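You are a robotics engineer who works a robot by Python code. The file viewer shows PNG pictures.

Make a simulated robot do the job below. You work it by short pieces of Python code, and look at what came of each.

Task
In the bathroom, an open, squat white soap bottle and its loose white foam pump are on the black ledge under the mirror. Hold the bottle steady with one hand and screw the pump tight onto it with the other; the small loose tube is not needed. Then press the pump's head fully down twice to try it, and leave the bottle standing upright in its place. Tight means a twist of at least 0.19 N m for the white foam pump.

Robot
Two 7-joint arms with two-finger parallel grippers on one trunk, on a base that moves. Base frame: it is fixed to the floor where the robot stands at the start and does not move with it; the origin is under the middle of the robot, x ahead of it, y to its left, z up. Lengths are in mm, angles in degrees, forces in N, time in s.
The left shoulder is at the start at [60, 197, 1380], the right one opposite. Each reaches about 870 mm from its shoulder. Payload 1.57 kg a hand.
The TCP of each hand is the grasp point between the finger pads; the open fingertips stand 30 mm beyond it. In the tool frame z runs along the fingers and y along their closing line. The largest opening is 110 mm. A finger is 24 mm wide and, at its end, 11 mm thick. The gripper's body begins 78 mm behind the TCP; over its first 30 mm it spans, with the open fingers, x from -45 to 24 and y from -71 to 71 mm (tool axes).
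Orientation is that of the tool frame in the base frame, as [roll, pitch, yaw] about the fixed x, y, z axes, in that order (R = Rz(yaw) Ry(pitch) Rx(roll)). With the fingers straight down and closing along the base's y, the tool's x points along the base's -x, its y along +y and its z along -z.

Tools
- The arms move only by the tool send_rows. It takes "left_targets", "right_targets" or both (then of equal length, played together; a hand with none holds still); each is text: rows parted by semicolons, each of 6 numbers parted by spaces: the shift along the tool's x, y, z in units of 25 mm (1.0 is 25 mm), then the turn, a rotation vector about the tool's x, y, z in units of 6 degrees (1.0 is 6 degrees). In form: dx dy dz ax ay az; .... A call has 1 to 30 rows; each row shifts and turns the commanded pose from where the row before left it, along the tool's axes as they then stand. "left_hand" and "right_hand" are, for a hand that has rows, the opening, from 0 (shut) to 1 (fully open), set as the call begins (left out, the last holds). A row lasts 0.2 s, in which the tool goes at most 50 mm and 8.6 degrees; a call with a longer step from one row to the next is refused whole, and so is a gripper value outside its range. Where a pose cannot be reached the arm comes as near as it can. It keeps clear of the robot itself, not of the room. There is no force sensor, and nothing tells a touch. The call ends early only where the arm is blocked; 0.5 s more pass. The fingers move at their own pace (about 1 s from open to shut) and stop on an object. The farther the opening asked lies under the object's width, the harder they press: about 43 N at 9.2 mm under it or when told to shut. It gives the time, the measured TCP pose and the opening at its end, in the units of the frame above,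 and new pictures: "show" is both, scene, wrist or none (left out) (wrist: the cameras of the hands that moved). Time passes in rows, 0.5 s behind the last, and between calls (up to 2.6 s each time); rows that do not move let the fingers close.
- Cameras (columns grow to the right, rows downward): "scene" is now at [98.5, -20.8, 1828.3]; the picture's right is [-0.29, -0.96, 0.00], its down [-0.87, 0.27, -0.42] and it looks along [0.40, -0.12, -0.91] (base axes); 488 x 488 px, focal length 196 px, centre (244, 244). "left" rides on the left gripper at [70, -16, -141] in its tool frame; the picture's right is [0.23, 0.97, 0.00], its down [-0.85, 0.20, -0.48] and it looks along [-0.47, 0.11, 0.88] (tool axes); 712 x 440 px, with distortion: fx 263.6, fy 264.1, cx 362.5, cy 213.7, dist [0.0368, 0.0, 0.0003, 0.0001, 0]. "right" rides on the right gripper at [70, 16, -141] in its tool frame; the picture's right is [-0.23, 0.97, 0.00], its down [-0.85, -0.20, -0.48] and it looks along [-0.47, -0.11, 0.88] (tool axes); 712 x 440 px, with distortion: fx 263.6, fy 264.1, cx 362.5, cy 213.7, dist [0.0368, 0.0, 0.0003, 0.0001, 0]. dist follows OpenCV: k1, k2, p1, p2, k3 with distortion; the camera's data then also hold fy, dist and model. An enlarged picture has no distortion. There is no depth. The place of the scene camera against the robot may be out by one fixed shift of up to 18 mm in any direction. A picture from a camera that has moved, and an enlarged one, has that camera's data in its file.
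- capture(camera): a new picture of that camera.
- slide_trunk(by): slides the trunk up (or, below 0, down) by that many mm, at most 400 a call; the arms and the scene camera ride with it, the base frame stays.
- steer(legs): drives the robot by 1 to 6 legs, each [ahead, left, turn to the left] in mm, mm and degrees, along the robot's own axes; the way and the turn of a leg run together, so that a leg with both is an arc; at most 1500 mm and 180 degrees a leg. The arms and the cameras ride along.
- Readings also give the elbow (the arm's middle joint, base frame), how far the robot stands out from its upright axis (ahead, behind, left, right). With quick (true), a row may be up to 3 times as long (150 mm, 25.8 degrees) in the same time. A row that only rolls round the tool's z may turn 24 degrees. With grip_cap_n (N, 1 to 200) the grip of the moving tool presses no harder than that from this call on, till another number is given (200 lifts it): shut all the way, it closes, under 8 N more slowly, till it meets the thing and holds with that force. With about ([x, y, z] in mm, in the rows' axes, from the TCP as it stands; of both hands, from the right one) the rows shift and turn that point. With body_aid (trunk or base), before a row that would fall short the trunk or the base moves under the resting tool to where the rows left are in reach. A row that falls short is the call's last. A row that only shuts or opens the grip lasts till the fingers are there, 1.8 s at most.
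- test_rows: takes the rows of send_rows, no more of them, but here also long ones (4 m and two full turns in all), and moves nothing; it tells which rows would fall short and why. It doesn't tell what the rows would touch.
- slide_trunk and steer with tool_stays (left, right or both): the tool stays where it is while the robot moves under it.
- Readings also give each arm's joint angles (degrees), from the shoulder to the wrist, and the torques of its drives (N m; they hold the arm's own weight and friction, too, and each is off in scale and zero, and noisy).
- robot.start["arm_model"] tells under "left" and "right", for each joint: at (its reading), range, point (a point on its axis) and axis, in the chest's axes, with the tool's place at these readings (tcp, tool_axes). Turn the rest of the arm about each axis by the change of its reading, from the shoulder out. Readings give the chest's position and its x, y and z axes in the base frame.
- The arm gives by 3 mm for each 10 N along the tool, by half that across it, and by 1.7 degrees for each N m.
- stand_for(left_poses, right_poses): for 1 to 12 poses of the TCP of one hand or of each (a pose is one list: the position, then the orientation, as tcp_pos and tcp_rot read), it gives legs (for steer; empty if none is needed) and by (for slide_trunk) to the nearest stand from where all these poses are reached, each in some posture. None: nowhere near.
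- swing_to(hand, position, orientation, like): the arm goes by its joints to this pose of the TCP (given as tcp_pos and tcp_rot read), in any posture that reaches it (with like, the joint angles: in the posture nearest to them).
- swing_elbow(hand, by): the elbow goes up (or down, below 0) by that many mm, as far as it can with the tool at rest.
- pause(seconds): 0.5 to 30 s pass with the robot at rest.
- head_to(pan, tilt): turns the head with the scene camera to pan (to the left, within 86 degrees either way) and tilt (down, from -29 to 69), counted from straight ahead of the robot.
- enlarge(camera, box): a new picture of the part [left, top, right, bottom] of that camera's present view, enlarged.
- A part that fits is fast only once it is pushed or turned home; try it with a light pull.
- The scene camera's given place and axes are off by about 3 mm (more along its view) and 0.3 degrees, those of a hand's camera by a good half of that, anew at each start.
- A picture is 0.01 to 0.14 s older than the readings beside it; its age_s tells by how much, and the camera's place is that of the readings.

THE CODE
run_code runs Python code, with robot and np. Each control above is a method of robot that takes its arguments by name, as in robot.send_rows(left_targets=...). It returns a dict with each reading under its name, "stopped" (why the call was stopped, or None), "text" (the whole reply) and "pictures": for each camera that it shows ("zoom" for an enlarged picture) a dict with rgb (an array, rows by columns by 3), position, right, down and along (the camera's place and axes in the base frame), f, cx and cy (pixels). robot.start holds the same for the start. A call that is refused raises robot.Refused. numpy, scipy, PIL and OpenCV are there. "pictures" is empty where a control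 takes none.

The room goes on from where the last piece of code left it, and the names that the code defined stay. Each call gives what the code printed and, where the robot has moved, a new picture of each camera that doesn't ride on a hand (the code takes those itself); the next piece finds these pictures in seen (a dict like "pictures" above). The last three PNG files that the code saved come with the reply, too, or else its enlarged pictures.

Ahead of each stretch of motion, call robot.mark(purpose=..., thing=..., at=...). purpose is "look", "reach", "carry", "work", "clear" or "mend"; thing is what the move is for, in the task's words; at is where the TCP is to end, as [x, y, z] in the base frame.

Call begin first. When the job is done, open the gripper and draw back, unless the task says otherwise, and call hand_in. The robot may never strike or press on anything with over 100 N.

Request:
begin()

```text
The code runs in /workdir/runs/start0.
time: 0.0
left_tcp_pos: [488.7, 116.2, 1320.6]
left_tcp_rot: [-180.0, -0.1, 179.9]
left_opening: 110.0
left_joint angles: [-9.5, 19.6, 1.4, 94.8, -0.5, 65.6, 11.1]
left_joint torques: [0.21, -12.83, -0.4, -8.3, 0.01, 0.07, -0.03]
left_elbow: [193.7, 171.6, 1660.7]
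right_tcp_pos: [364.9, -264.2, 1274.1]
right_tcp_rot: [-179.9, -0.1, -180.0]
right_opening: 110.2
right_joint angles: [-4.7, 2.6, -17.4, 127.2, 1.1, 50.3, -13.4]
right_joint torques: [-0.09, -7.56, -0.04, -4.97, 0.0, 0.04, 0.03]
right_elbow: [107.0, -208.1, 1687.4]
trunk travel left (down, up): [-875.0, 115.0]
robot x, y, heading: [-0.4, -2.8, 0.0]
stands out: [534.0, 290.0, 274.0, 335.0]
chest position: [1.7, -0.6, 1378.8]
chest axes: [[1.0, 0.0, -0.0018], [0.0, 1.0, 0.0005], [0.0018, -0.0005, 1.0]]
head pan, tilt: [-17.0, 65.1]
at 0 s; pictures: scene
```

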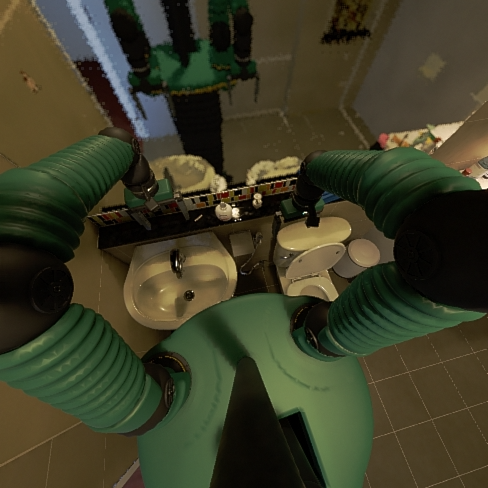

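```python
import json
from PIL import Image
print({k:v for k,v in robot.start.items() if k not in('pictures','text')})
def save(p,name,scale=1):
    im=Image.fromarray(p['rgb'])
    if scale!=1: im=im.resize((int(im.width*scale),int(im.height*scale)),Image.LANCZOS)
    im.save(name)
def info(p): return {k:(np.round(v,4).tolist() if not isinstance(v,str) else v) for k,v in p.items() if k!='rgb' and v is not None}
z=robot.enlarge(camera='scene',box=[190,170,280,260]); Z0=z['pictures']['zoom']; save(Z0,'z0.png'); print(info(Z0), Z0['rgb'].shape)
l=robot.capture(camera='left'); L0=l['pictures']['left']; save(L0,'l0.png'); print(info(L0))
r=robot.capture(camera='right'); R0=r['pictures']['right']; save(R0,'r0.png'); print(info(R0))
```

```text
{'stopped': None, 'time': 0.0, 'left_tcp_pos': [488.7, 116.2, 1320.6], 'left_tcp_rot': [-180.0, -0.1, 179.9], 'left_opening': 110.0, 'left_joint angles': [-9.5, 19.6, 1.4, 94.8, -0.5, 65.6, 11.1], 'left_joint torques': [0.21, -12.83, -0.4, -8.3, 0.01, 0.07, -0.03], 'left_elbow': [193.7, 171.6, 1660.7], 'right_tcp_pos': [364.9, -264.2, 1274.1], 'right_tcp_rot': [-179.9, -0.1, -180.0], 'right_opening': 110.2, 'right_joint angles': [-4.7, 2.6, -17.4, 127.2, 1.1, 50.3, -13.4], 'right_joint torques': [-0.09, -7.56, -0.04, -4.97, 0.0, 0.04, 0.03], 'right_elbow': [107.0, -208.1, 1687.4], 'trunk travel left (down, up)': [-875.0, 115.0], 'robot x, y, heading': [-0.4, -2.8, 0.0], 'stands out': [534.0, 290.0, 274.0, 335.0], 'chest position': [1.7, -0.6, 1378.8], 'chest axes': [[1.0, 0.0, -0.0018], [0.0, 1.0, 0.0005], [0.0018, -0.0005, 1.0]], 'head pan, tilt': [-17.0, 65.1], 'arm_model': {'left': {'at': [-9.53, 19.56, 1.4, 94.85, -0.52, 65.56, 11.06], 'range': [[-129.0, 129.0], [-18.0, 155.0], [-147.0, 147.0], [2.0, 147.0], [-164.0, 164.0], [-115.0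, 115.0], [-172.0, 172.0]], 'point': [[57.7, 197.8, -99.0], [57.5, 197.8, 1.0], [88.1, 192.7, 88.9], [192.4, 174.4, 282.1], [295.3, 154.6, 273.7], [483.5, 117.8, 187.1], [483.7, 117.7, 117.1]], 'axis': [[-0.0018, 0.0005, 1.0], [0.1655, 0.9862, -0.0002], [-0.3284, 0.055, -0.9429], [0.1882, 0.9821, -0.0083], [-0.8945, 0.1749, 0.4114], [0.1919, 0.9814, 0.0], [-0.0025, 0.0005, 1.0]], 'slides': [False, False, False, False, False, False, False], 'tcp': [484.1, 117.7, -55.9], 'tool_axes': [[-1.0, 0.0, -0.0025], [0.0, 1.0, -0.0005], [0.0025, -0.0005, -1.0]]}, 'right': {'at': [-4.68, 2.61, -17.42, 127.17, 1.05, 50.29, -13.39], 'range': [[-129.0, 129.0], [-18.0, 155.0], [-147.0, 147.0], [2.0, 147.0], [-164.0, 164.0], [-115.0, 115.0], [-172.0, 172.0]], 'point': [[57.7, -196.6, -98.8], [57.5, -196.6, 1.2], [61.6, -196.2, 94.3], [105.6, -203.1, 310.0], [202.0, -225.4, 274.3], [359.8, -262.9, 140.3], [360.0, -262.9, 70.3]], 'axis': [[0.0018, -0.0005, -1.0], [-0.0816, 0.9967, -0.0006], [0.0436, 0.0042, 0.999], [0.2203, 0.9753, -0.0137], [0.7501, -0.1784, -0.6368], [0.2318, 0.9728, 0.0004], [0.0027, -0.0002, -1.0]], 'slides': [False, False, False, False, False, False, False], 'tcp': [360.5, -262.9, -102.7], 'tool_axes': [[-1.0, 0.0001, -0.0027], [0.0001, 1.0, -0.0002], [0.0027, -0.0002, -1.0]]}}}
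{'position': [98.5, -20.8, 1828.3], 'right': [-0.2929, -0.9562, 0.0001], 'down': [-0.8683, 0.2659, -0.4188], 'along': [0.4004, -0.1227, -0.9081], 'f': 1063.9, 'cx': 292.8, 'cy': 401.2, 'age_s': 0.027} (488, 488, 3)
{'position': [418.9, 99.1, 1461.1], 'right': [-0.226, 0.9741, 0.0009], 'down': [0.8561, 0.1982, 0.4772], 'along': [0.4646, 0.1086, -0.8787], 'f': 263.6, 'cx': 362.5, 'cy': 213.7, 'fy': 264.1, 'dist': [0.0368, 0.0, 0.0003, 0.0001, 0.0], 'model': 'radial', 'age_s': 0.032}
{'position': [296.0, -247.3, 1414.8], 'right': [0.2274, 0.9738, -0.0004], 'down': [0.8556, -0.1996, 0.4774], 'along': [0.4649, -0.1089, -0.8786], 'f': 263.6, 'cx': 362.5, 'cy': 213.7, 'fy': 264.1, 'dist': [0.0368, 0.0, 0.0003, 0.0001, 0.0], 'model': 'radial', 'age_s': 0.024}
at 0 s; pictures: z0.png, l0.png, r0.png
```

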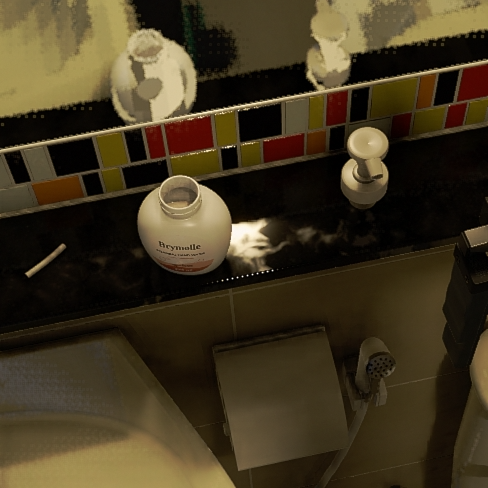

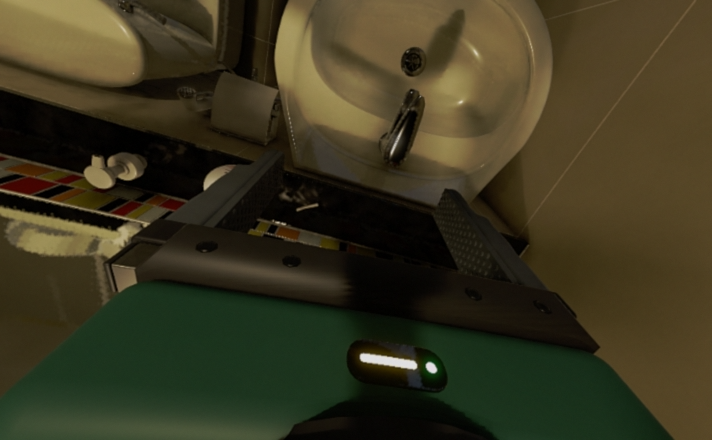

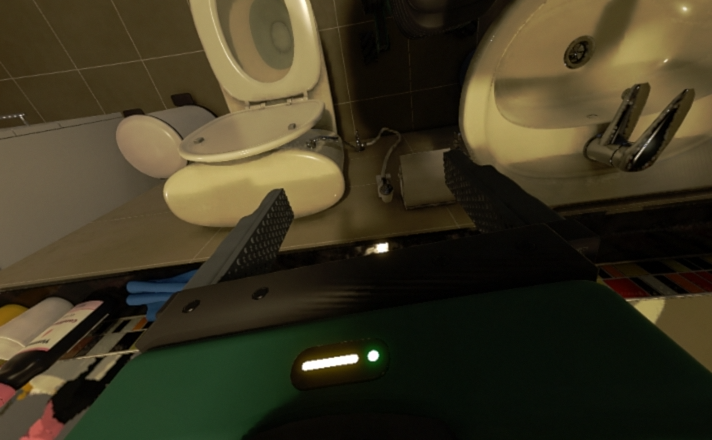

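```python
def enl(cam,box,name=None,scale=1):
    p=robot.enlarge(camera=cam,box=box)['pictures']['zoom']
    if name: save(p,name,scale)
    return p
Zb=enl('scene',[208,196,240,228],'zb.png',2)
Zp=enl('scene',[242,184,274,216],'zp.png',2)
Zl=enl('left',[70,130,250,220],'zl.png',2)
print(info(Zb),info(Zp),info(Zl),Zl['rgb'].shape)
```

```text
{'position': [98.5, -20.8, 1828.3], 'right': [-0.2929, -0.9562, 0.0001], 'down': [-0.8683, 0.2659, -0.4188], 'along': [0.4004, -0.1227, -0.9081], 'f': 2992.1, 'cx': 549.0, 'cy': 732.0, 'age_s': 0.027} {'position': [98.5, -20.8, 1828.3], 'right': [-0.2929, -0.9562, 0.0001], 'down': [-0.8683, 0.2659, -0.4188], 'along': [0.4004, -0.1227, -0.9081], 'f': 2992.1, 'cx': 30.5, 'cy': 915.0, 'age_s': 0.027} {'position': [418.9, 99.1, 1461.1], 'right': [-0.226, 0.9741, 0.0009], 'down': [0.8561, 0.1982, 0.4772], 'along': [0.4646, 0.1086, -0.8787], 'f': 1107.5, 'cx': 1179.9, 'cy': 381.8, 'age_s': 0.032} (443, 712, 3)
at 0 s; pictures: zb.png, zp.png, zl.png
```

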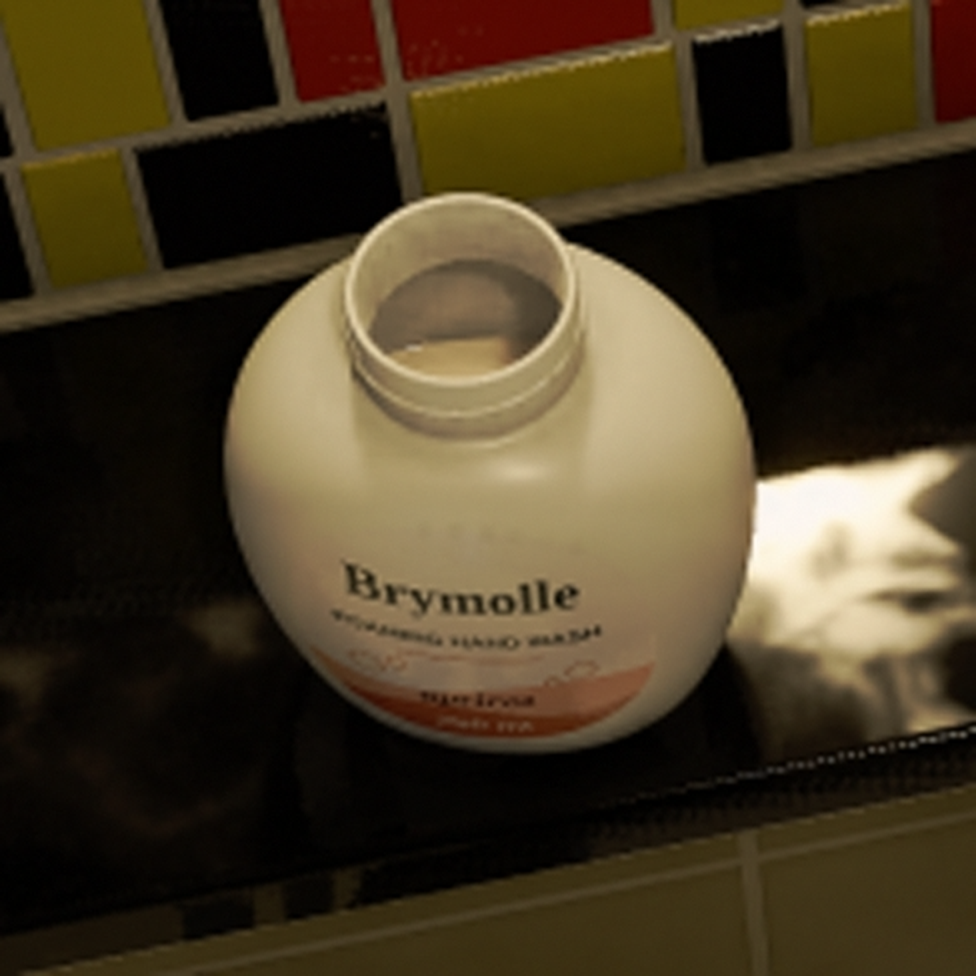

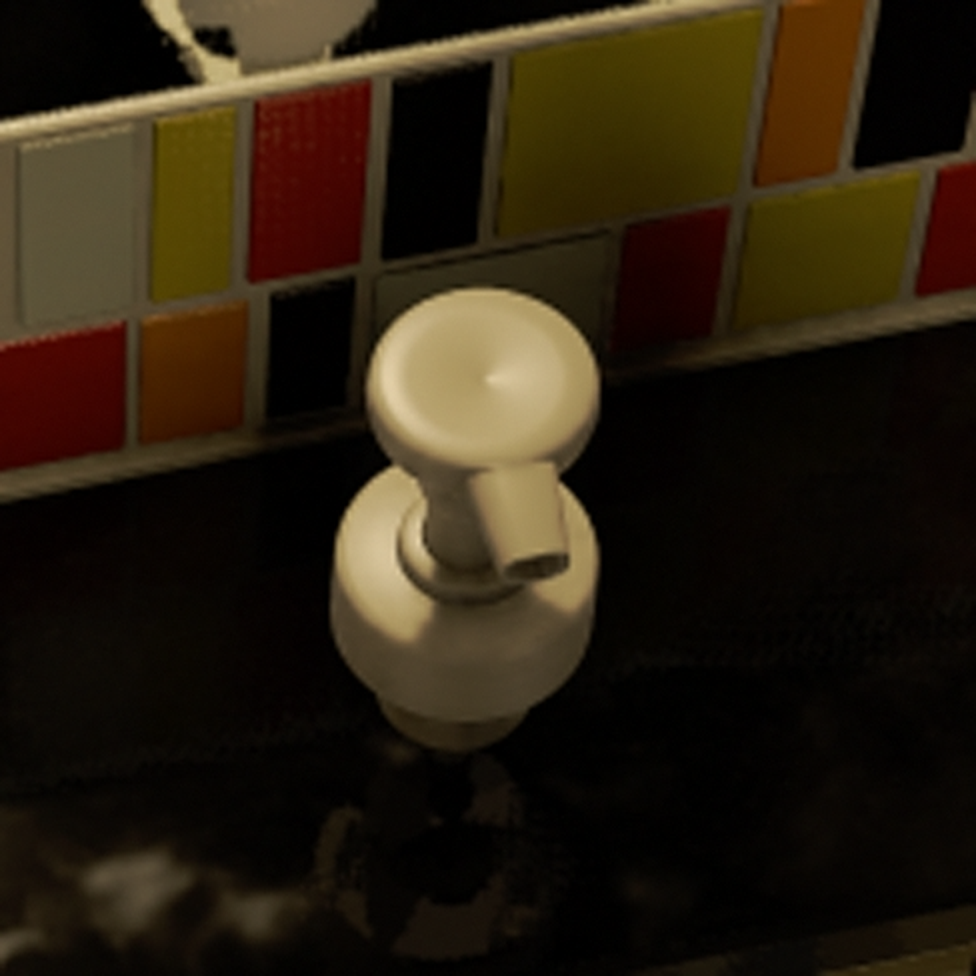

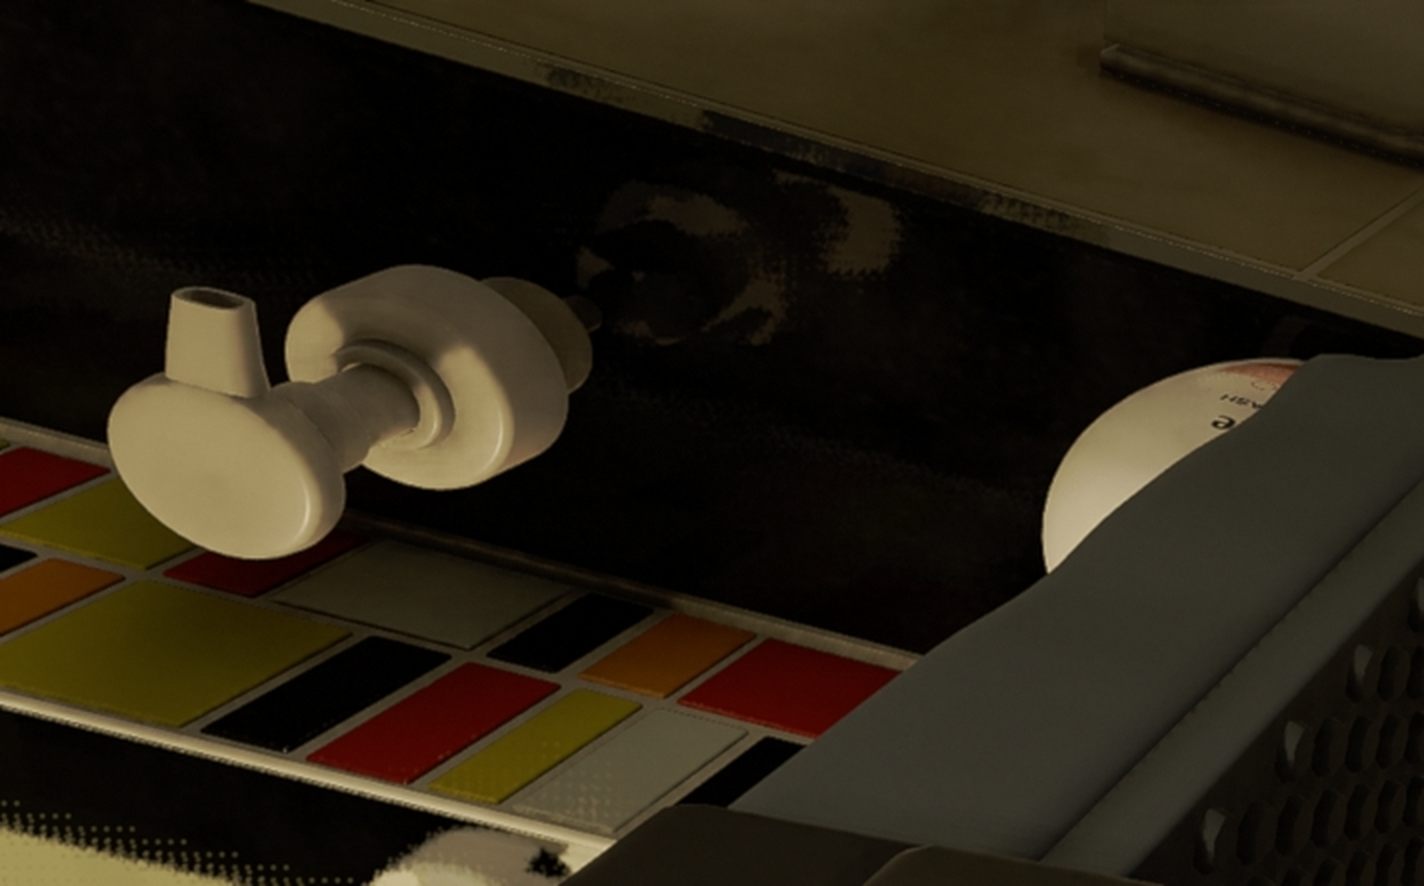

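```python
import cv2
from scipy.spatial.transform import Rotation as Rot
np.set_printoptions(precision=2,suppress=True,linewidth=150)
def ray(p,u,v,s=1):
    u=(u+0.5)/s-0.5 if s!=1 else u; v=(v+0.5)/s-0.5 if s!=1 else v
    fy=p.get('fy') or p['f']
    if p.get('dist') is not None:
        K=np.array([[p['f'],0,p['cx']],[0,fy,p['cy']],[0,0,1]])
        x,y=cv2.undistortPoints(np.array([[[u,v]]],float),K,np.array(p['dist'],float))[0,0]
    else: x,y=(u-p['cx'])/p['f'],(v-p['cy'])/fy
    d=x*np.array(p['right'])+y*np.array(p['down'])+np.array(p['along'])
    return np.array(p['position'],float),d/np.linalg.norm(d)
def tri(*rays):
    A=np.zeros((3,3));b=np.zeros(3)
    for o,d in rays:
        M=np.eye(3)-np.outer(d,d);A+=M;b+=M@o
    X=np.linalg.solve(A,b)
    return X,[round(float(np.linalg.norm(np.cross(X-o,d))),1) for o,d in rays]
def onz(r,z): o,d=r; return o+d*(z-o[2])/d[2]
def proj(p,X,s=1):
    X=np.atleast_2d(X)-np.array(p['position'])
    x=X@np.array(p['right']);y=X@np.array(p['down']);z=X@np.array(p['along'])
    x=x/z;y=y/z
    if p.get('dist') is not None:
        k1,k2,p1,p2,k3=p['dist'];r2=x*x+y*y;k=1+k1*r2+k2*r2**2+k3*r2**3
        x,y=x*k+2*p1*x*y+p2*(r2+2*x*x),y*k+p1*(r2+2*y*y)+2*p2*x*y
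    uv=np.stack([x*p['f']+p['cx'],y*(p.get('fy') or p['f'])+p['cy']],1)
    return (uv+0.5)*s-0.5
for n,a,b in [('spout',(533,568),(211,298)),('redTL',(257,101),(410,783)),('redTR',(371,80),(305,762)),('redBR',(362,259),(470,663)),('redBL',(249,282),(558,688)),
  ('orangeBL',(141,444),(752,633)),('orangeTL',(143,322),(664,697)),('yelBL',(500,237),(350,633)),('headtop',(484,372),(212,465))]:
    print(n,*tri(ray(Zp,*a,2),ray(Zl,*b,2)))
```

```text
spout [ 623.82 -258.9  1061.12] [0.6, 0.6]
redTL [ 730.01 -247.81 1054.47] [0.4, 0.4]
redTR [ 728.13 -266.79 1055.77] [0.8, 0.8]
redBR [ 728.8  -267.8  1009.02] [0.2, 0.2]
redBL [ 728.8  -247.31 1011.23] [0.8, 0.8]
orangeBL [ 728.92 -228.57  973.53] [0.4, 0.4]
orangeTL [ 730.51 -229.   1004.85] [0.5, 0.5]
yelBL [ 725.88 -291.71 1010.06] [0.5, 0.5]
headtop [ 656.64 -261.56 1066.87] [0.4, 0.4]
at 0 s; pictures: none, as the robot has not moved
```

```python
Za=enl('scene',[110,190,250,330],'za.png',2)
Zt=enl('left',[230,50,470,260],'zt.png',1.5)
Zr=enl('right',[470,60,712,260],'zr.png',1.5)
print(info(Za),info(Zt),info(Zr))
```

```text
{'position': [98.5, -20.8, 1828.3], 'right': [-0.2929, -0.9562, 0.0001], 'down': [-0.8683, 0.2659, -0.4188], 'along': [0.4004, -0.1227, -0.9081], 'f': 683.9, 'cx': 467.1, 'cy': 188.2, 'age_s': 0.027} {'position': [418.9, 99.1, 1461.1], 'right': [-0.226, 0.9741, 0.0009], 'down': [0.8561, 0.1982, 0.4772], 'along': [0.4646, 0.1086, -0.8787], 'f': 562.4, 'cx': 382.0, 'cy': 344.0, 'age_s': 0.032} {'position': [296.0, -247.3, 1414.8], 'right': [0.2274, 0.9738, -0.0004], 'down': [0.8556, -0.1996, 0.4774], 'along': [0.4649, -0.1089, -0.8786], 'f': 593.4, 'cx': -90.9, 'cy': 339.2, 'age_s': 0.024}
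at 0 s; pictures: za.png, zt.png, zr.png
```

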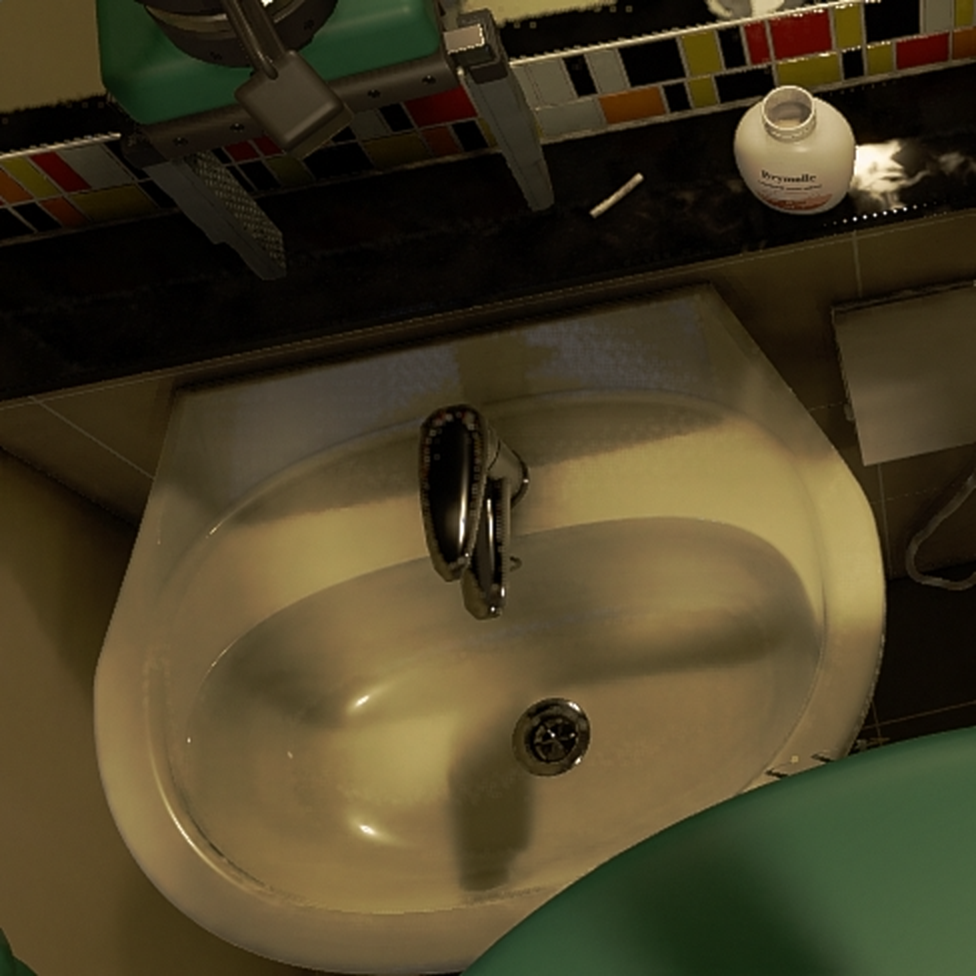

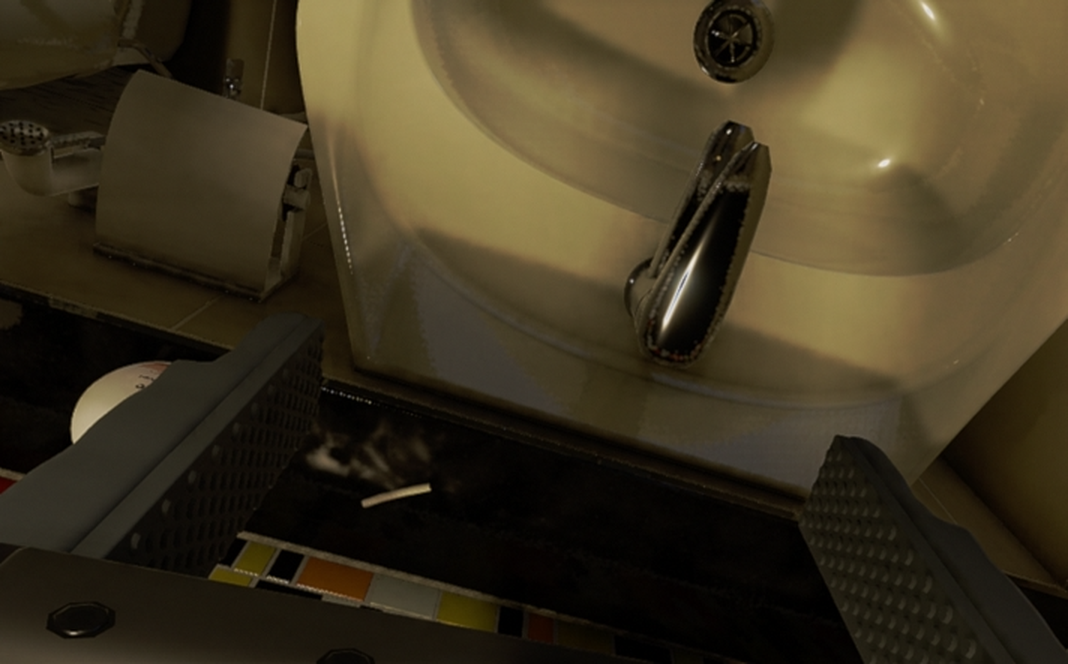

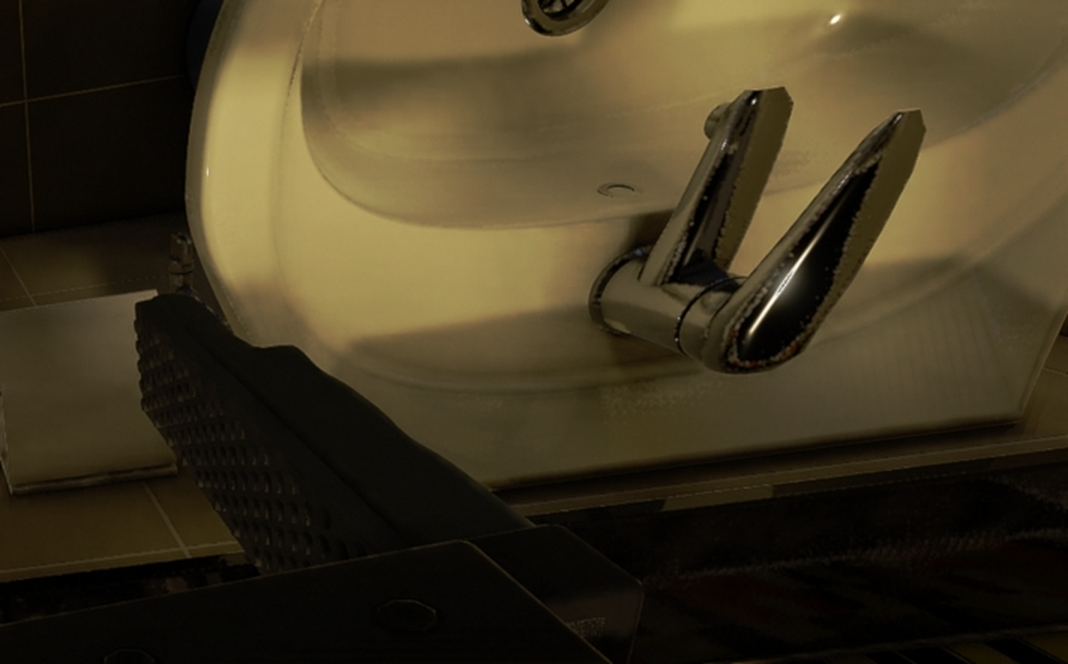

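```python
print('lever tip',*tri(ray(Za,450,576,2),ray(Zt,760,148,1.5),ray(Zr,908,114,1.5)))
print('lever tip LR',*tri(ray(Zt,760,148,1.5),ray(Zr,908,114,1.5)))
print('spout tip',*tri(ray(Za,488,612,2),ray(Zt,738,126,1.5),ray(Zr,768,92,1.5)))
print('spout tip LR',*tri(ray(Zt,738,126,1.5),ray(Zr,768,92,1.5)))
print('tube a',*tri(ray(Za,593,214,2),ray(Zt,430,488,1.5)))
print('tube b',*tri(ray(Za,641,177,2),ray(Zt,362,504,1.5)))
print('drain',*tri(ray(Za,553,737,2),ray(Zt,733,39,1.5)))
print('sink corner',*tri(ray(Za,711,284,2),ray(Zt,356,367,1.5)))
for z in (960,965,970):
    print(z,'edge',onz(ray(Za,900,212,2),z),onz(ray(Zb,950,735,2),z),onz(ray(Zb,700,780,2),z),onz(ray(Zt,350,393,1.5),z),onz(ray(Zl,900,170,2),z))
    print('wall',onz(ray(Zp,100,490,2),z),onz(ray(Zp,900,335,2),z),onz(ray(Zb,100,320,2),z),onz(ray(Zl,800,625,2),z))
for z in (1040,1050,1060,1070,1080): print(onz(ray(Zb,462,289,2),z))
```

```text
lever tip [436.16 205.75 972.13] [3.8, 1.2, 2.7]
lever tip LR [437.55 205.33 974.82] [0.4, 0.4]
spout tip [430.4  203.71 901.63] [4.1, 1.2, 3.0]
spout tip LR [431.93 203.79 904.26] [0.7, 0.7]
tube a [684.03  64.19 958.97] [1.1, 1.1]
tube b [700.86  22.94 966.82] [1.8, 1.8]
drain [377.99 216.82 704.96] [1.4, 1.4]
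sink corner [636.16  -4.51 896.59] [0.4, 0.4]
960 edge [ 617.4  -152.92  960.  ] [ 618.76 -153.91  960.  ] [ 622.61 -111.08  960.  ] [629.84   5.   960.  ] [ 609.92 -192.8   960.  ]
wall [ 730.86 -221.71  960.  ] [ 721.39 -370.02  960.  ] [743.77 -35.49 960.  ] [ 733.04 -226.05  960.  ]
965 edge [ 614.41 -152.16  965.  ] [ 615.76 -153.14  965.  ] [ 619.59 -110.56  965.  ] [627.73   5.94 965.  ] [ 608.01 -189.89  965.  ]
wall [ 727.22 -220.56  965.  ] [ 717.81 -368.01  965.  ] [740.06 -35.4  965.  ] [ 729.9  -222.81  965.  ]
970 edge [ 611.42 -151.4   970.  ] [ 612.77 -152.38  970.  ] [ 616.58 -110.04  970.  ] [625.63   6.88 970.  ] [ 606.11 -186.97  970.  ]
wall [ 723.58 -219.4   970.  ] [ 714.22 -366.    970.  ] [736.34 -35.32 970.  ] [ 726.77 -219.56  970.  ]
[ 673.24  -90.7  1040.  ]
[ 665.95  -89.81 1050.  ]
[ 658.66  -88.92 1060.  ]
[ 651.37  -88.04 1070.  ]
[ 644.08  -87.15 1080.  ]
at 0 s; pictures: none, as the robot has not moved
```

```python
from scipy.optimize import least_squares
AM=robot.start['arm_model']
state=dict(robot.start)
def RR(rot): return Rot.from_euler('xyz',rot,degrees=True).as_matrix()
def eul(R): return Rot.from_matrix(R).as_euler('xyz',degrees=True)
def fk(h,q,st=None,pts=False):
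    st=st or state
    m=AM[h];R=np.eye(3);t=np.zeros(3);P=[]
    for i in range(7):
        a=np.array(m['axis'][i]);a=a/np.linalg.norm(a);p=np.array(m['point'][i])
        P.append(R@p+t)
        Ri=Rot.from_rotvec(a*np.radians(q[i]-m['at'][i])).as_matrix()
        t=t+R@(p-Ri@p);R=R@Ri
    C=np.array(st['chest axes']).T;c=np.array(st['chest position'])
    pos=C@(R@np.array(m['tcp'])+t)+c;Rt=C@R@np.array(m['tool_axes']).T
    if pts: return pos,Rt,[C@p+c for p in P]
    return pos,Rt
def ik(h,pos,R,q0,w=0.02):
    lo,hi=np.array(AM[h]['range']).T
    def f(q):
        p,Rt=fk(h,q);return np.r_[p-pos,3*np.degrees(Rot.from_matrix(Rt@R.T).as_rotvec()),w*(q-q0)]
    s=least_squares(f,np.clip(q0,lo+.1,hi-.1),bounds=(lo,hi));return s.x,np.linalg.norm(s.fun[:6])
def side(yaw,pitch,up=True):
    y,p=np.radians([yaw,pitch]);z=np.array([np.cos(y)*np.cos(p),np.sin(y)*np.cos(p),-np.sin(p)])
    x=np.array([np.cos(y)*np.sin(p),np.sin(y)*np.sin(p),np.cos(p)])*(1 if up else -1)
    return np.stack([x,np.cross(z,x),z],1)
def down(yaw): return Rot.from_euler('z',yaw,degrees=True).as_matrix()@np.diag([-1.,1,-1])
print(fk('left',state['left_joint angles']))
rng=np.random.default_rng(0)
for pos in ([659,-89,1008],[550,-90,1020]):
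  for k in range(8):
    q0=np.array(state['left_joint angles'])+np.r_[rng.normal(0,15,4),rng.uniform(-150,150),rng.uniform(-120,40),rng.uniform(-160,160)]
    q,e=ik('left',np.array(pos),side(-20,12),q0)
    print(q,round(e,1),fk('left',q,pts=True)[2][3])
```

```text
(array([ 485.81,  117.26, 1322.04]), array([[-1., -0.,  0.],
       [-0.,  1., -0.],
       [-0., -0., -1.]]))
[  0.75 100.48  40.22  74.82 164.    60.68 -38.17] 0.1 [ 360.03  178.28 1296.64]
[ -36.85   90.33  -10.93   74.8  -164.     60.69    6.61] 0.1 [ 311.7    16.5  1343.17]
[ -38.     90.58  -12.53   74.8    16.85  -60.34 -172.  ] 0.0 [ 308.47   12.31 1342.03]
[-11.82  92.86  22.32  74.8   -4.38 -63.27 158.18] 0.0 [ 358.53  120.86 1331.48]
[ -40.91   91.32  -16.39   74.81 -160.86   59.42   11.27] 0.0 [ 299.89    1.96 1338.62]
[ -36.87   90.33  -10.98   74.81 -164.     60.68    6.66] 0.0 [ 311.64   16.42 1343.17]
[ -36.85   90.33  -10.93   74.8  -164.     60.69    6.61] 0.1 [ 311.7    16.5  1343.18]
[ -36.86   90.33  -10.96   74.81 -164.     60.68    6.64] 0.1 [ 311.67   16.46 1343.18]
[ -45.3    83.79   -7.52   98.68   22.6   -77.22 -172.  ] 0.0 [ 282.44  -21.68 1378.44]
[  8.51 103.29  44.54  98.71 160.38  78.86 -50.49] 0.0 [ 356.13  216.51 1283.71]
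[ 12.03 106.86  47.86  98.68 -22.86 -77.06 124.82] 0.0 [ 348.71  232.   1266.9 ]
[-12.65  88.71  24.22  98.68  -1.14 -83.54 155.06] 0.0 [ 359.76  114.86 1354.44]
[ -4.58  93.03  32.01  98.68  -7.93 -82.81 145.84] 0.0 [ 365.35  153.86 1333.32]
[-28.83  83.93   8.53  98.68  11.32 -82.04 172.  ] 0.0 [ 330.57   41.93 1377.72]
[  4.53  99.7   40.75  98.7  164.    80.49 -45.33] 0.0 [ 361.77  197.96 1300.91]
[ -72.1    94.01  -33.49   98.68   38.61  -62.3  -145.69] 0.0 [ 172.47  -89.65 1328.61]
at 0 s; pictures: none, as the robot has not moved
```

```python
print('mirror image of the head',onz(ray(Z0,330,20),1067))
cmd={h:(np.array(state[h+'_tcp_pos']),RR(state[h+'_tcp_rot'])) for h in('left','right')}
def meas(h,st=None):
    st=st or state; return np.array(st[h+'_tcp_pos']),RR(st[h+'_tcp_rot'])
def rows(h,poses,start=None):
    p,R=start or cmd[h];out=[];mx=[0,0]
    for P,Q in poses:
        d=R.T@(np.array(P)-p);a=np.degrees(Rot.from_matrix(R.T@Q).as_rotvec())
        mx=[max(mx[0],np.linalg.norm(d)),max(mx[1],np.linalg.norm(a))]
        out.append(' '.join('%.4f'%(v+0.0) for v in np.r_[np.round(d/25,4),np.round(a/6,4)]));p,R=np.array(P),Q
    return '; '.join(out),mx
def ease(n,k=0.25):
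    t=(np.arange(n)+.5)/n;v=np.clip(np.minimum(t,1-t)/k,0,1)*.85+.15;return np.cumsum(v)/v.sum()
def line(a,b,n,k=0.25):
    rv=Rot.from_matrix(a[1].T@b[1]).as_rotvec()
    return [(a[0]+(np.array(b[0])-a[0])*s,a[1]@Rot.from_rotvec(rv*s).as_matrix()) for s in ease(n,k)]
def show(r=None):
    r=r or state
    print('t',r['time'],'stopped',r['stopped'])
    for h in('left','right'): print(h,r[h+'_tcp_pos'],r[h+'_tcp_rot'],'open',r[h+'_opening'],'\n   q',r[h+'_joint angles'],'tau',r[h+'_joint torques'],'\n   cmd',cmd[h][0],eul(cmd[h][1]))
def go(left=None,right=None,test=False,**kw):
    global state
    a={}
    for h,P in(('left',left),('right',right)):
        if P is not None:
            a[h+'_targets'],mx=rows(h,P)
            if test: print(h,len(P),'rows, max step',np.round(mx,1))
    if test: 
        r=robot.test_rows(**a);print(r['text']);return r
    r=robot.send_rows(**a,**kw);state=r
    for h,P in(('left',left),('right',right)):
        if P is not None: cmd[h]=(np.array(P[-1][0],float),P[-1][1])
    if r['stopped']: print('STOPPED',r['text'])
    return r
RL=side(-20,12);B0=np.array([659,-89,1008.])
preL=(B0-115*RL[:,2],RL)
qa=np.array(state['left_joint angles'])
qb,e=ik('left',*preL,np.array([-8,92,28,95,-6,-78,150.]));print(qb,e)
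N=28
off=cmd['left'][0]-fk('left',qa)[0]
PL=[]
for s in ease(N,.15):
    p,R=fk('left',qa+(qb-qa)*s);PL.append((p+off*(1-s),R))
PL[-1]=preL
print(np.array([p for p,R in PL])[::2])
preR=(np.array([645,-261,1135.]),down(-4))
PR=line(cmd['right'],preR,N,.4)
go(PL,PR,test=True)
PL2=line(cmd['left'],preL,N,.15)
go(PL2,PR,test=True);
```

```text
mirror image of the head [ 802.79 -273.29 1067.  ]
[ -3.09  87.65  26.15 104.6   -8.49 -84.18 151.74] 0.0017861330792558012
[[ 493.56  114.1  1314.82]
 [ 513.93  104.44 1289.57]
 [ 543.99   86.89 1248.6 ]
 [ 570.46   66.38 1206.96]
 [ 590.71   44.74 1168.63]
 [ 604.85   22.76 1134.32]
 [ 613.15    1.4  1104.62]
 [ 616.02  -18.27 1079.96]
 [ 613.98  -35.12 1060.56]
 [ 607.53  -48.11 1046.35]
 [ 597.15  -56.29 1037.06]
 [ 583.16  -58.93 1032.18]
 [ 567.03  -56.01 1031.03]
 [ 555.96  -51.75 1031.65]]
left 28 rows, max step [28.5  8.3]
right 28 rows, max step [16.9  0.2]
every row is in reach
left 28 rows, max step [13.9  6.7]
right 28 rows, max step [16.9  0.2]
every row is in reach
at 0 s; pictures: scene
```

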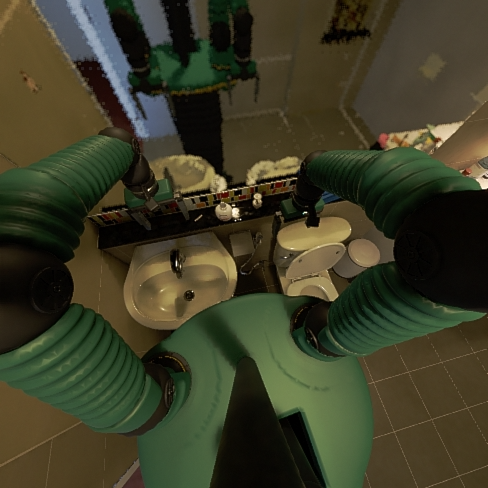

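```python
def simq(h,P,q0,every=3):
    q=np.array(q0,float)
    for i,(p,R) in enumerate(P):
        q,e=ik(h,p,R,q,w=0.05)
        if i%every==0 or i==len(P)-1: print(i,p,q,round(e,1),'tips',p+R@[0,60,30],p+R@[0,-60,30],'cam',p+R@[85,0,-141])
    return q
ss=ease(N,.15)
PL3=[(cmd['left'][0]+(preL[0]-cmd['left'][0])*s,R) for s,(p,R) in zip(ss,PL)]
simq('left',PL2,qa);print();simq('left',PL3,qa)
go(PL3,PR,test=True);
```

```text
0 [ 489.36  114.49 1317.63] [-9.14 20.63  1.45 94.15  0.64 65.31 11.43] 0.0 tips [ 487.95  173.91 1286.53] [ 490.49   53.95 1288.74] cam [ 405.06  115.31 1459.05]
3 [ 494.57  101.06 1294.39] [-5.89 23.02  1.81 95.75 10.03 61.17 14.18] 0.0 tips [ 482.15  154.15 1255.3 ] [ 506.14   38.12 1274.29] cam [ 413.25  107.65 1437.39]
6 [ 502.5    80.59 1258.95] [ -0.31  26.51   3.8  100.57  25.68  53.01  15.44] 0.0 tips [ 475.82  118.56 1210.5 ] [ 530.54   20.07 1251.81] cam [ 423.67   97.03 1402.55]
9 [ 510.43   60.13 1223.51] [  6.65  30.87   8.76 107.1   44.54  43.6   11.21] 0.0 tips [ 474.04   78.07 1170.08] [ 553.77    9.07 1227.38] cam [ 431.32   86.58 1365.45]
12 [ 518.36   39.66 1188.07] [ 15.59  37.87  17.79 113.78  69.86  34.62  -2.37] 0.0 tips [ 478.01   35.15 1134.66] [ 573.95    3.95 1199.64] cam [ 436.25   75.1  1326.31]
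15 [ 526.28   19.19 1152.63] [ 19.16  47.73  22.42 118.87 106.02  35.28 -27.61] 0.1 tips [ 488.22   -7.44 1104.23] [ 589.58    2.81 1167.65] cam [ 438.83   61.46 1285.56]
18 [ 534.21   -1.28 1117.19] [ 15.76  59.2   22.11 120.59 133.39  49.28 -41.49] 0.0 tips [ 504.39  -46.98 1078.18] [ 599.7     3.28 1130.99] cam [ 439.71   44.82 1243.88]
21 [ 542.14  -21.74 1081.75] [ 13.12  73.39  26.16 117.6  149.63  64.47 -44.93] 0.0 tips [ 525.5   -81.12 1055.35] [ 604.06    2.79 1089.8 ] cam [ 439.77   24.73 1202.02]
24 [ 549.7   -41.24 1047.98] [ 10.31  87.91  32.71 109.91 159.35  76.61 -43.44] 0.0 tips [ 548.73 -107.09 1035.18] [ 603.23   -0.83 1046.99] cam [ 439.94    2.31 1162.7 ]
27 [ 553.3   -50.53 1031.91] [  8.47  94.7   36.49 104.64 162.72  81.14 -41.62] 0.0 tips [ 560.35 -116.95 1025.67] [ 601.39   -4.18 1025.67] cam [ 440.3    -9.4  1144.37]

0 [ 489.36  114.49 1317.63] [-9.85 20.01  1.27 95.06 -0.43 64.19 12.54] 0.0 tips [ 488.37  174.37 1287.42] [ 491.12   54.4  1287.85] cam [ 402.6   113.   1457.55]
3 [ 494.57  101.06 1294.39] [-11.99  18.77   0.16 101.77   0.71  52.88  22.8 ] 0.0 tips [ 486.53  158.85 1261.28] [ 509.19   41.2  1267.89] cam [ 396.13   89.48 1425.85]
6 [ 502.5    80.59 1258.95] [-14.48  18.54  -1.2  111.13   4.98  34.88  35.99] 0.0 tips [ 485.    130.62 1217.82] [ 535.04   24.34 1242.33] cam [ 392.88   56.76 1379.45]
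9 [ 510.43   60.13 1223.51] [-12.07  20.89   2.43 119.08  16.22  15.98  41.89] 0.0 tips [ 486.17   96.32 1172.5 ] [ 557.53   12.48 1220.24] cam [ 396.54   28.44 1338.1 ]
12 [ 518.36   39.66 1188.07] [  8.7   29.13  26.71 124.96  23.58  -5.69  46.76] 0.1 tips [ 490.99   56.08 1129.06] [ 575.71    6.29 1197.94] cam [ 405.24    5.97 1302.85]
15 [ 526.28   19.19 1152.63] [ 22.19  45.82  42.55 127.85  15.78 -27.95  61.21] 0.0 tips [ 500.02   11.58 1091.38] [ 589.09    5.09 1171.53] cam [ 416.64   -8.88 1272.2 ]
18 [ 534.21   -1.28 1117.19] [ 27.57  66.28  48.19 126.75   4.56 -46.77  74.32] 0.0 tips [ 513.5   -33.67 1062.22] [ 597.55    6.38 1137.94] cam [ 428.11  -15.17 1242.31]
21 [ 542.14  -21.74 1081.75] [ 29.97  87.46  50.21 121.02 -10.   -59.7   87.68] 0.0 tips [ 531.15  -74.86 1042.28] [ 601.43    6.24 1095.99] cam [ 436.89  -14.24 1208.13]
24 [ 549.7   -41.24 1047.98] [ 29.94 106.31  51.89 111.01 -25.34 -66.82 103.29] 0.0 tips [ 550.7  -105.89 1030.11] [ 601.84    0.94 1049.36] cam [ 440.54  -10.5  1167.34]
27 [ 553.3   -50.53 1031.91] [ 28.75 114.6   53.42 104.61 -32.49 -69.16 112.19] 0.0 tips [ 560.35 -116.95 1025.67] [ 601.39   -4.18 1025.67] cam [ 440.3    -9.4  1144.37]
left 28 rows, max step [13.9  8.3]
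right 28 rows, max step [16.9  0.2]
every row is in reach
at 0 s; pictures: scene
```

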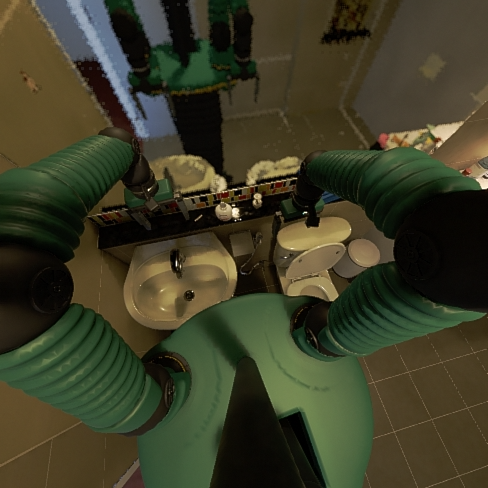

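```python
robot.mark(purpose='reach',thing='soap bottle (left hand) and foam pump (right hand)',at=preL[0].round(1).tolist())
r=go(PL3,PR,left_hand=1.0,right_hand=0.75,show='both');show()
L1=r['pictures']['left'];R1=r['pictures']['right'];save(L1,'l1.png',1.5);save(R1,'r1.png',1.5)
```

```text
t 7.3 stopped None
left [552.3, -48.5, 1035.1] [179.9, -78.3, -19.7] open 110.0 
   q [30.9, 116.5, 54.4, 106.0, -33.8, -68.8, 109.5] tau [0.2, -11.05, 8.25, 4.27, -1.01, -0.35, 0.0] 
   cmd [ 553.3   -50.53 1031.91] [180. -78. -20.]
right [646.1, -259.0, 1136.9] [179.9, -0.2, 175.9] open 83.0 
   q [0.9, 63.6, -11.6, 53.4, 11.7, 64.0, -7.2] tau [0.18, -19.25, -1.14, -5.34, -0.04, 0.1, 0.07] 
   cmd [ 645. -261. 1135.] [180.   0. 176.]
at 7 s; pictures: scene, l1.png, r1.png
```

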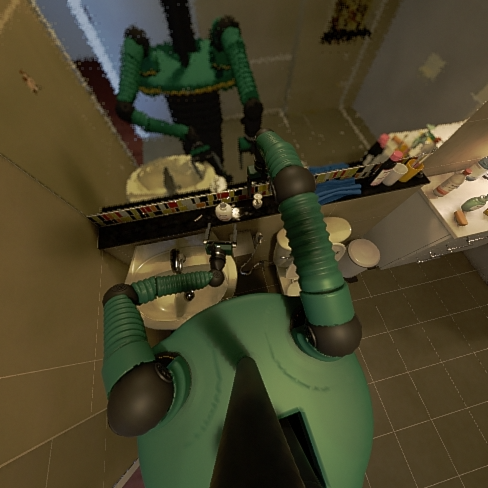

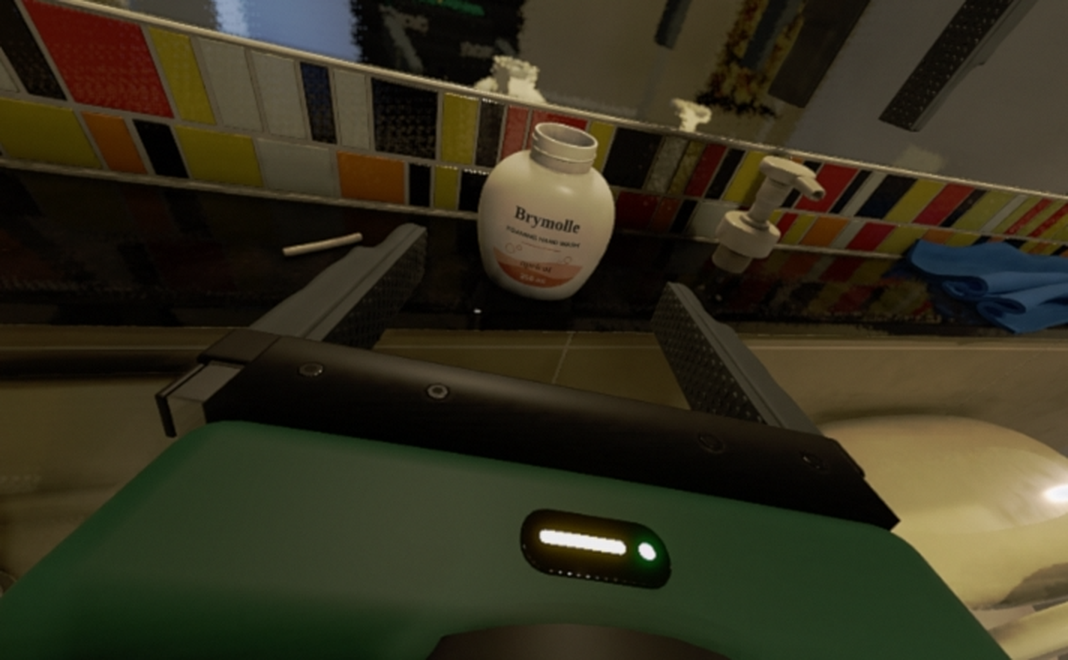

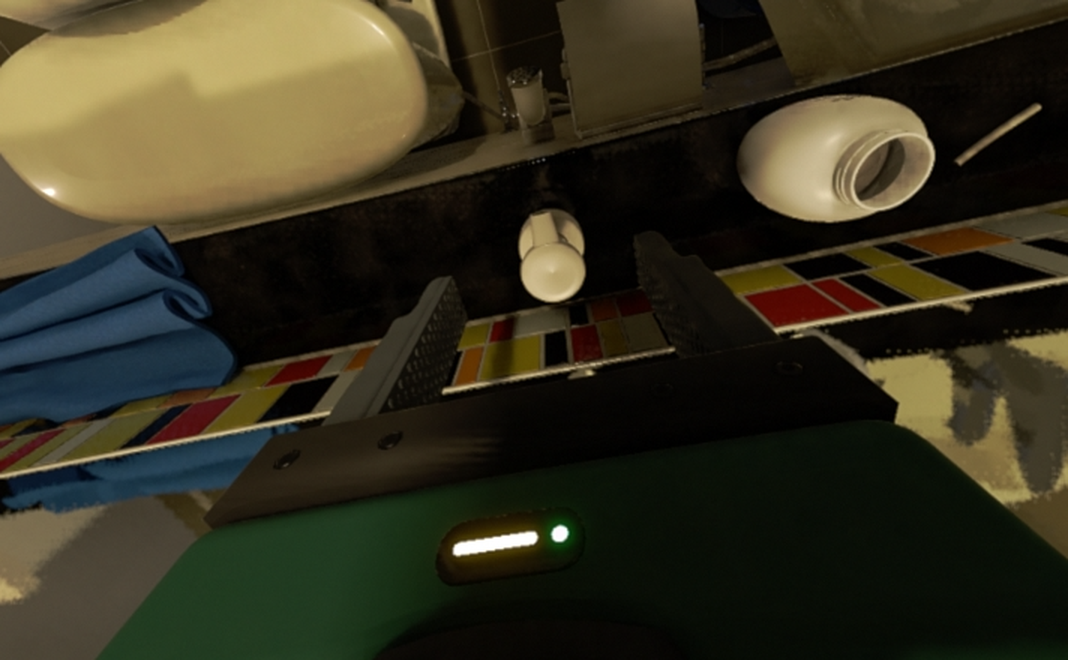

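```python
Lb=enl('left',[300,70,430,210],'lb.png',2)
Lp=enl('left',[460,90,570,200],'lp.png',2)
Rb=enl('right',[480,45,640,165],'rb.png',2)
print(info(Lb),info(Lp),info(Rb))
print(state['text'])
```

```text
{'position': [441.6, 7.3, 1131.1], 'right': [-0.2877, -0.9314, 0.2227], 'down': [-0.6734, 0.0315, -0.7386], 'along': [0.681, -0.3625, -0.6362], 'f': 843.6, 'cx': 348.0, 'cy': 454.3, 'age_s': 0.043} {'position': [441.6, 7.3, 1131.1], 'right': [-0.2877, -0.9314, 0.2227], 'down': [-0.6734, 0.0315, -0.7386], 'along': [0.681, -0.3625, -0.6362], 'f': 1075.3, 'cx': -254.6, 'cy': 497.2, 'age_s': 0.043} {'position': [578.6, -239.9, 1277.6], 'right': [0.2953, 0.9554, 0.0006], 'down': [0.8402, -0.2599, 0.476], 'along': [0.4549, -0.1401, -0.8795], 'f': 987.6, 'cx': -359.7, 'cy': 617.9, 'age_s': 0.035}
time: 7.3
left_tcp_pos: [552.3, -48.5, 1035.1]
left_tcp_rot: [179.9, -78.3, -19.7]
left_opening: 110.0
left_joint angles: [30.9, 116.5, 54.4, 106.0, -33.8, -68.8, 109.5]
left_joint torques: [0.2, -11.05, 8.25, 4.27, -1.01, -0.35, 0.0]
left_elbow: [305.3, 310.4, 1219.7]
right_tcp_pos: [646.1, -259.0, 1136.9]
right_tcp_rot: [179.9, -0.2, 175.9]
right_opening: 83.0
right_joint angles: [0.9, 63.6, -11.6, 53.4, 11.7, 64.0, -7.2]
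right_joint torques: [0.18, -19.25, -1.14, -5.34, -0.04, 0.1, 0.07]
right_elbow: [353.1, -209.3, 1487.4]
left joints allow a turn about the tool's z of: [200.0, 0.0]
right joints allow a turn about the tool's z of: [190.0, -180.0]
trunk travel left (down, up): [-875.0, 115.0]
robot x, y, heading: [-0.4, -2.8, 0.0]
stands out: [692.0, 289.0, 378.0, 317.0]
chest position: [4.1, -0.4, 1378.7]
chest axes: [[1.0, 0.0, -0.0027], [0.0, 1.0, 0.0002], [0.0027, -0.0002, 1.0]]
head pan, tilt: [-17.0, 65.1]
at 7 s; pictures: lb.png, lp.png, rb.png
```

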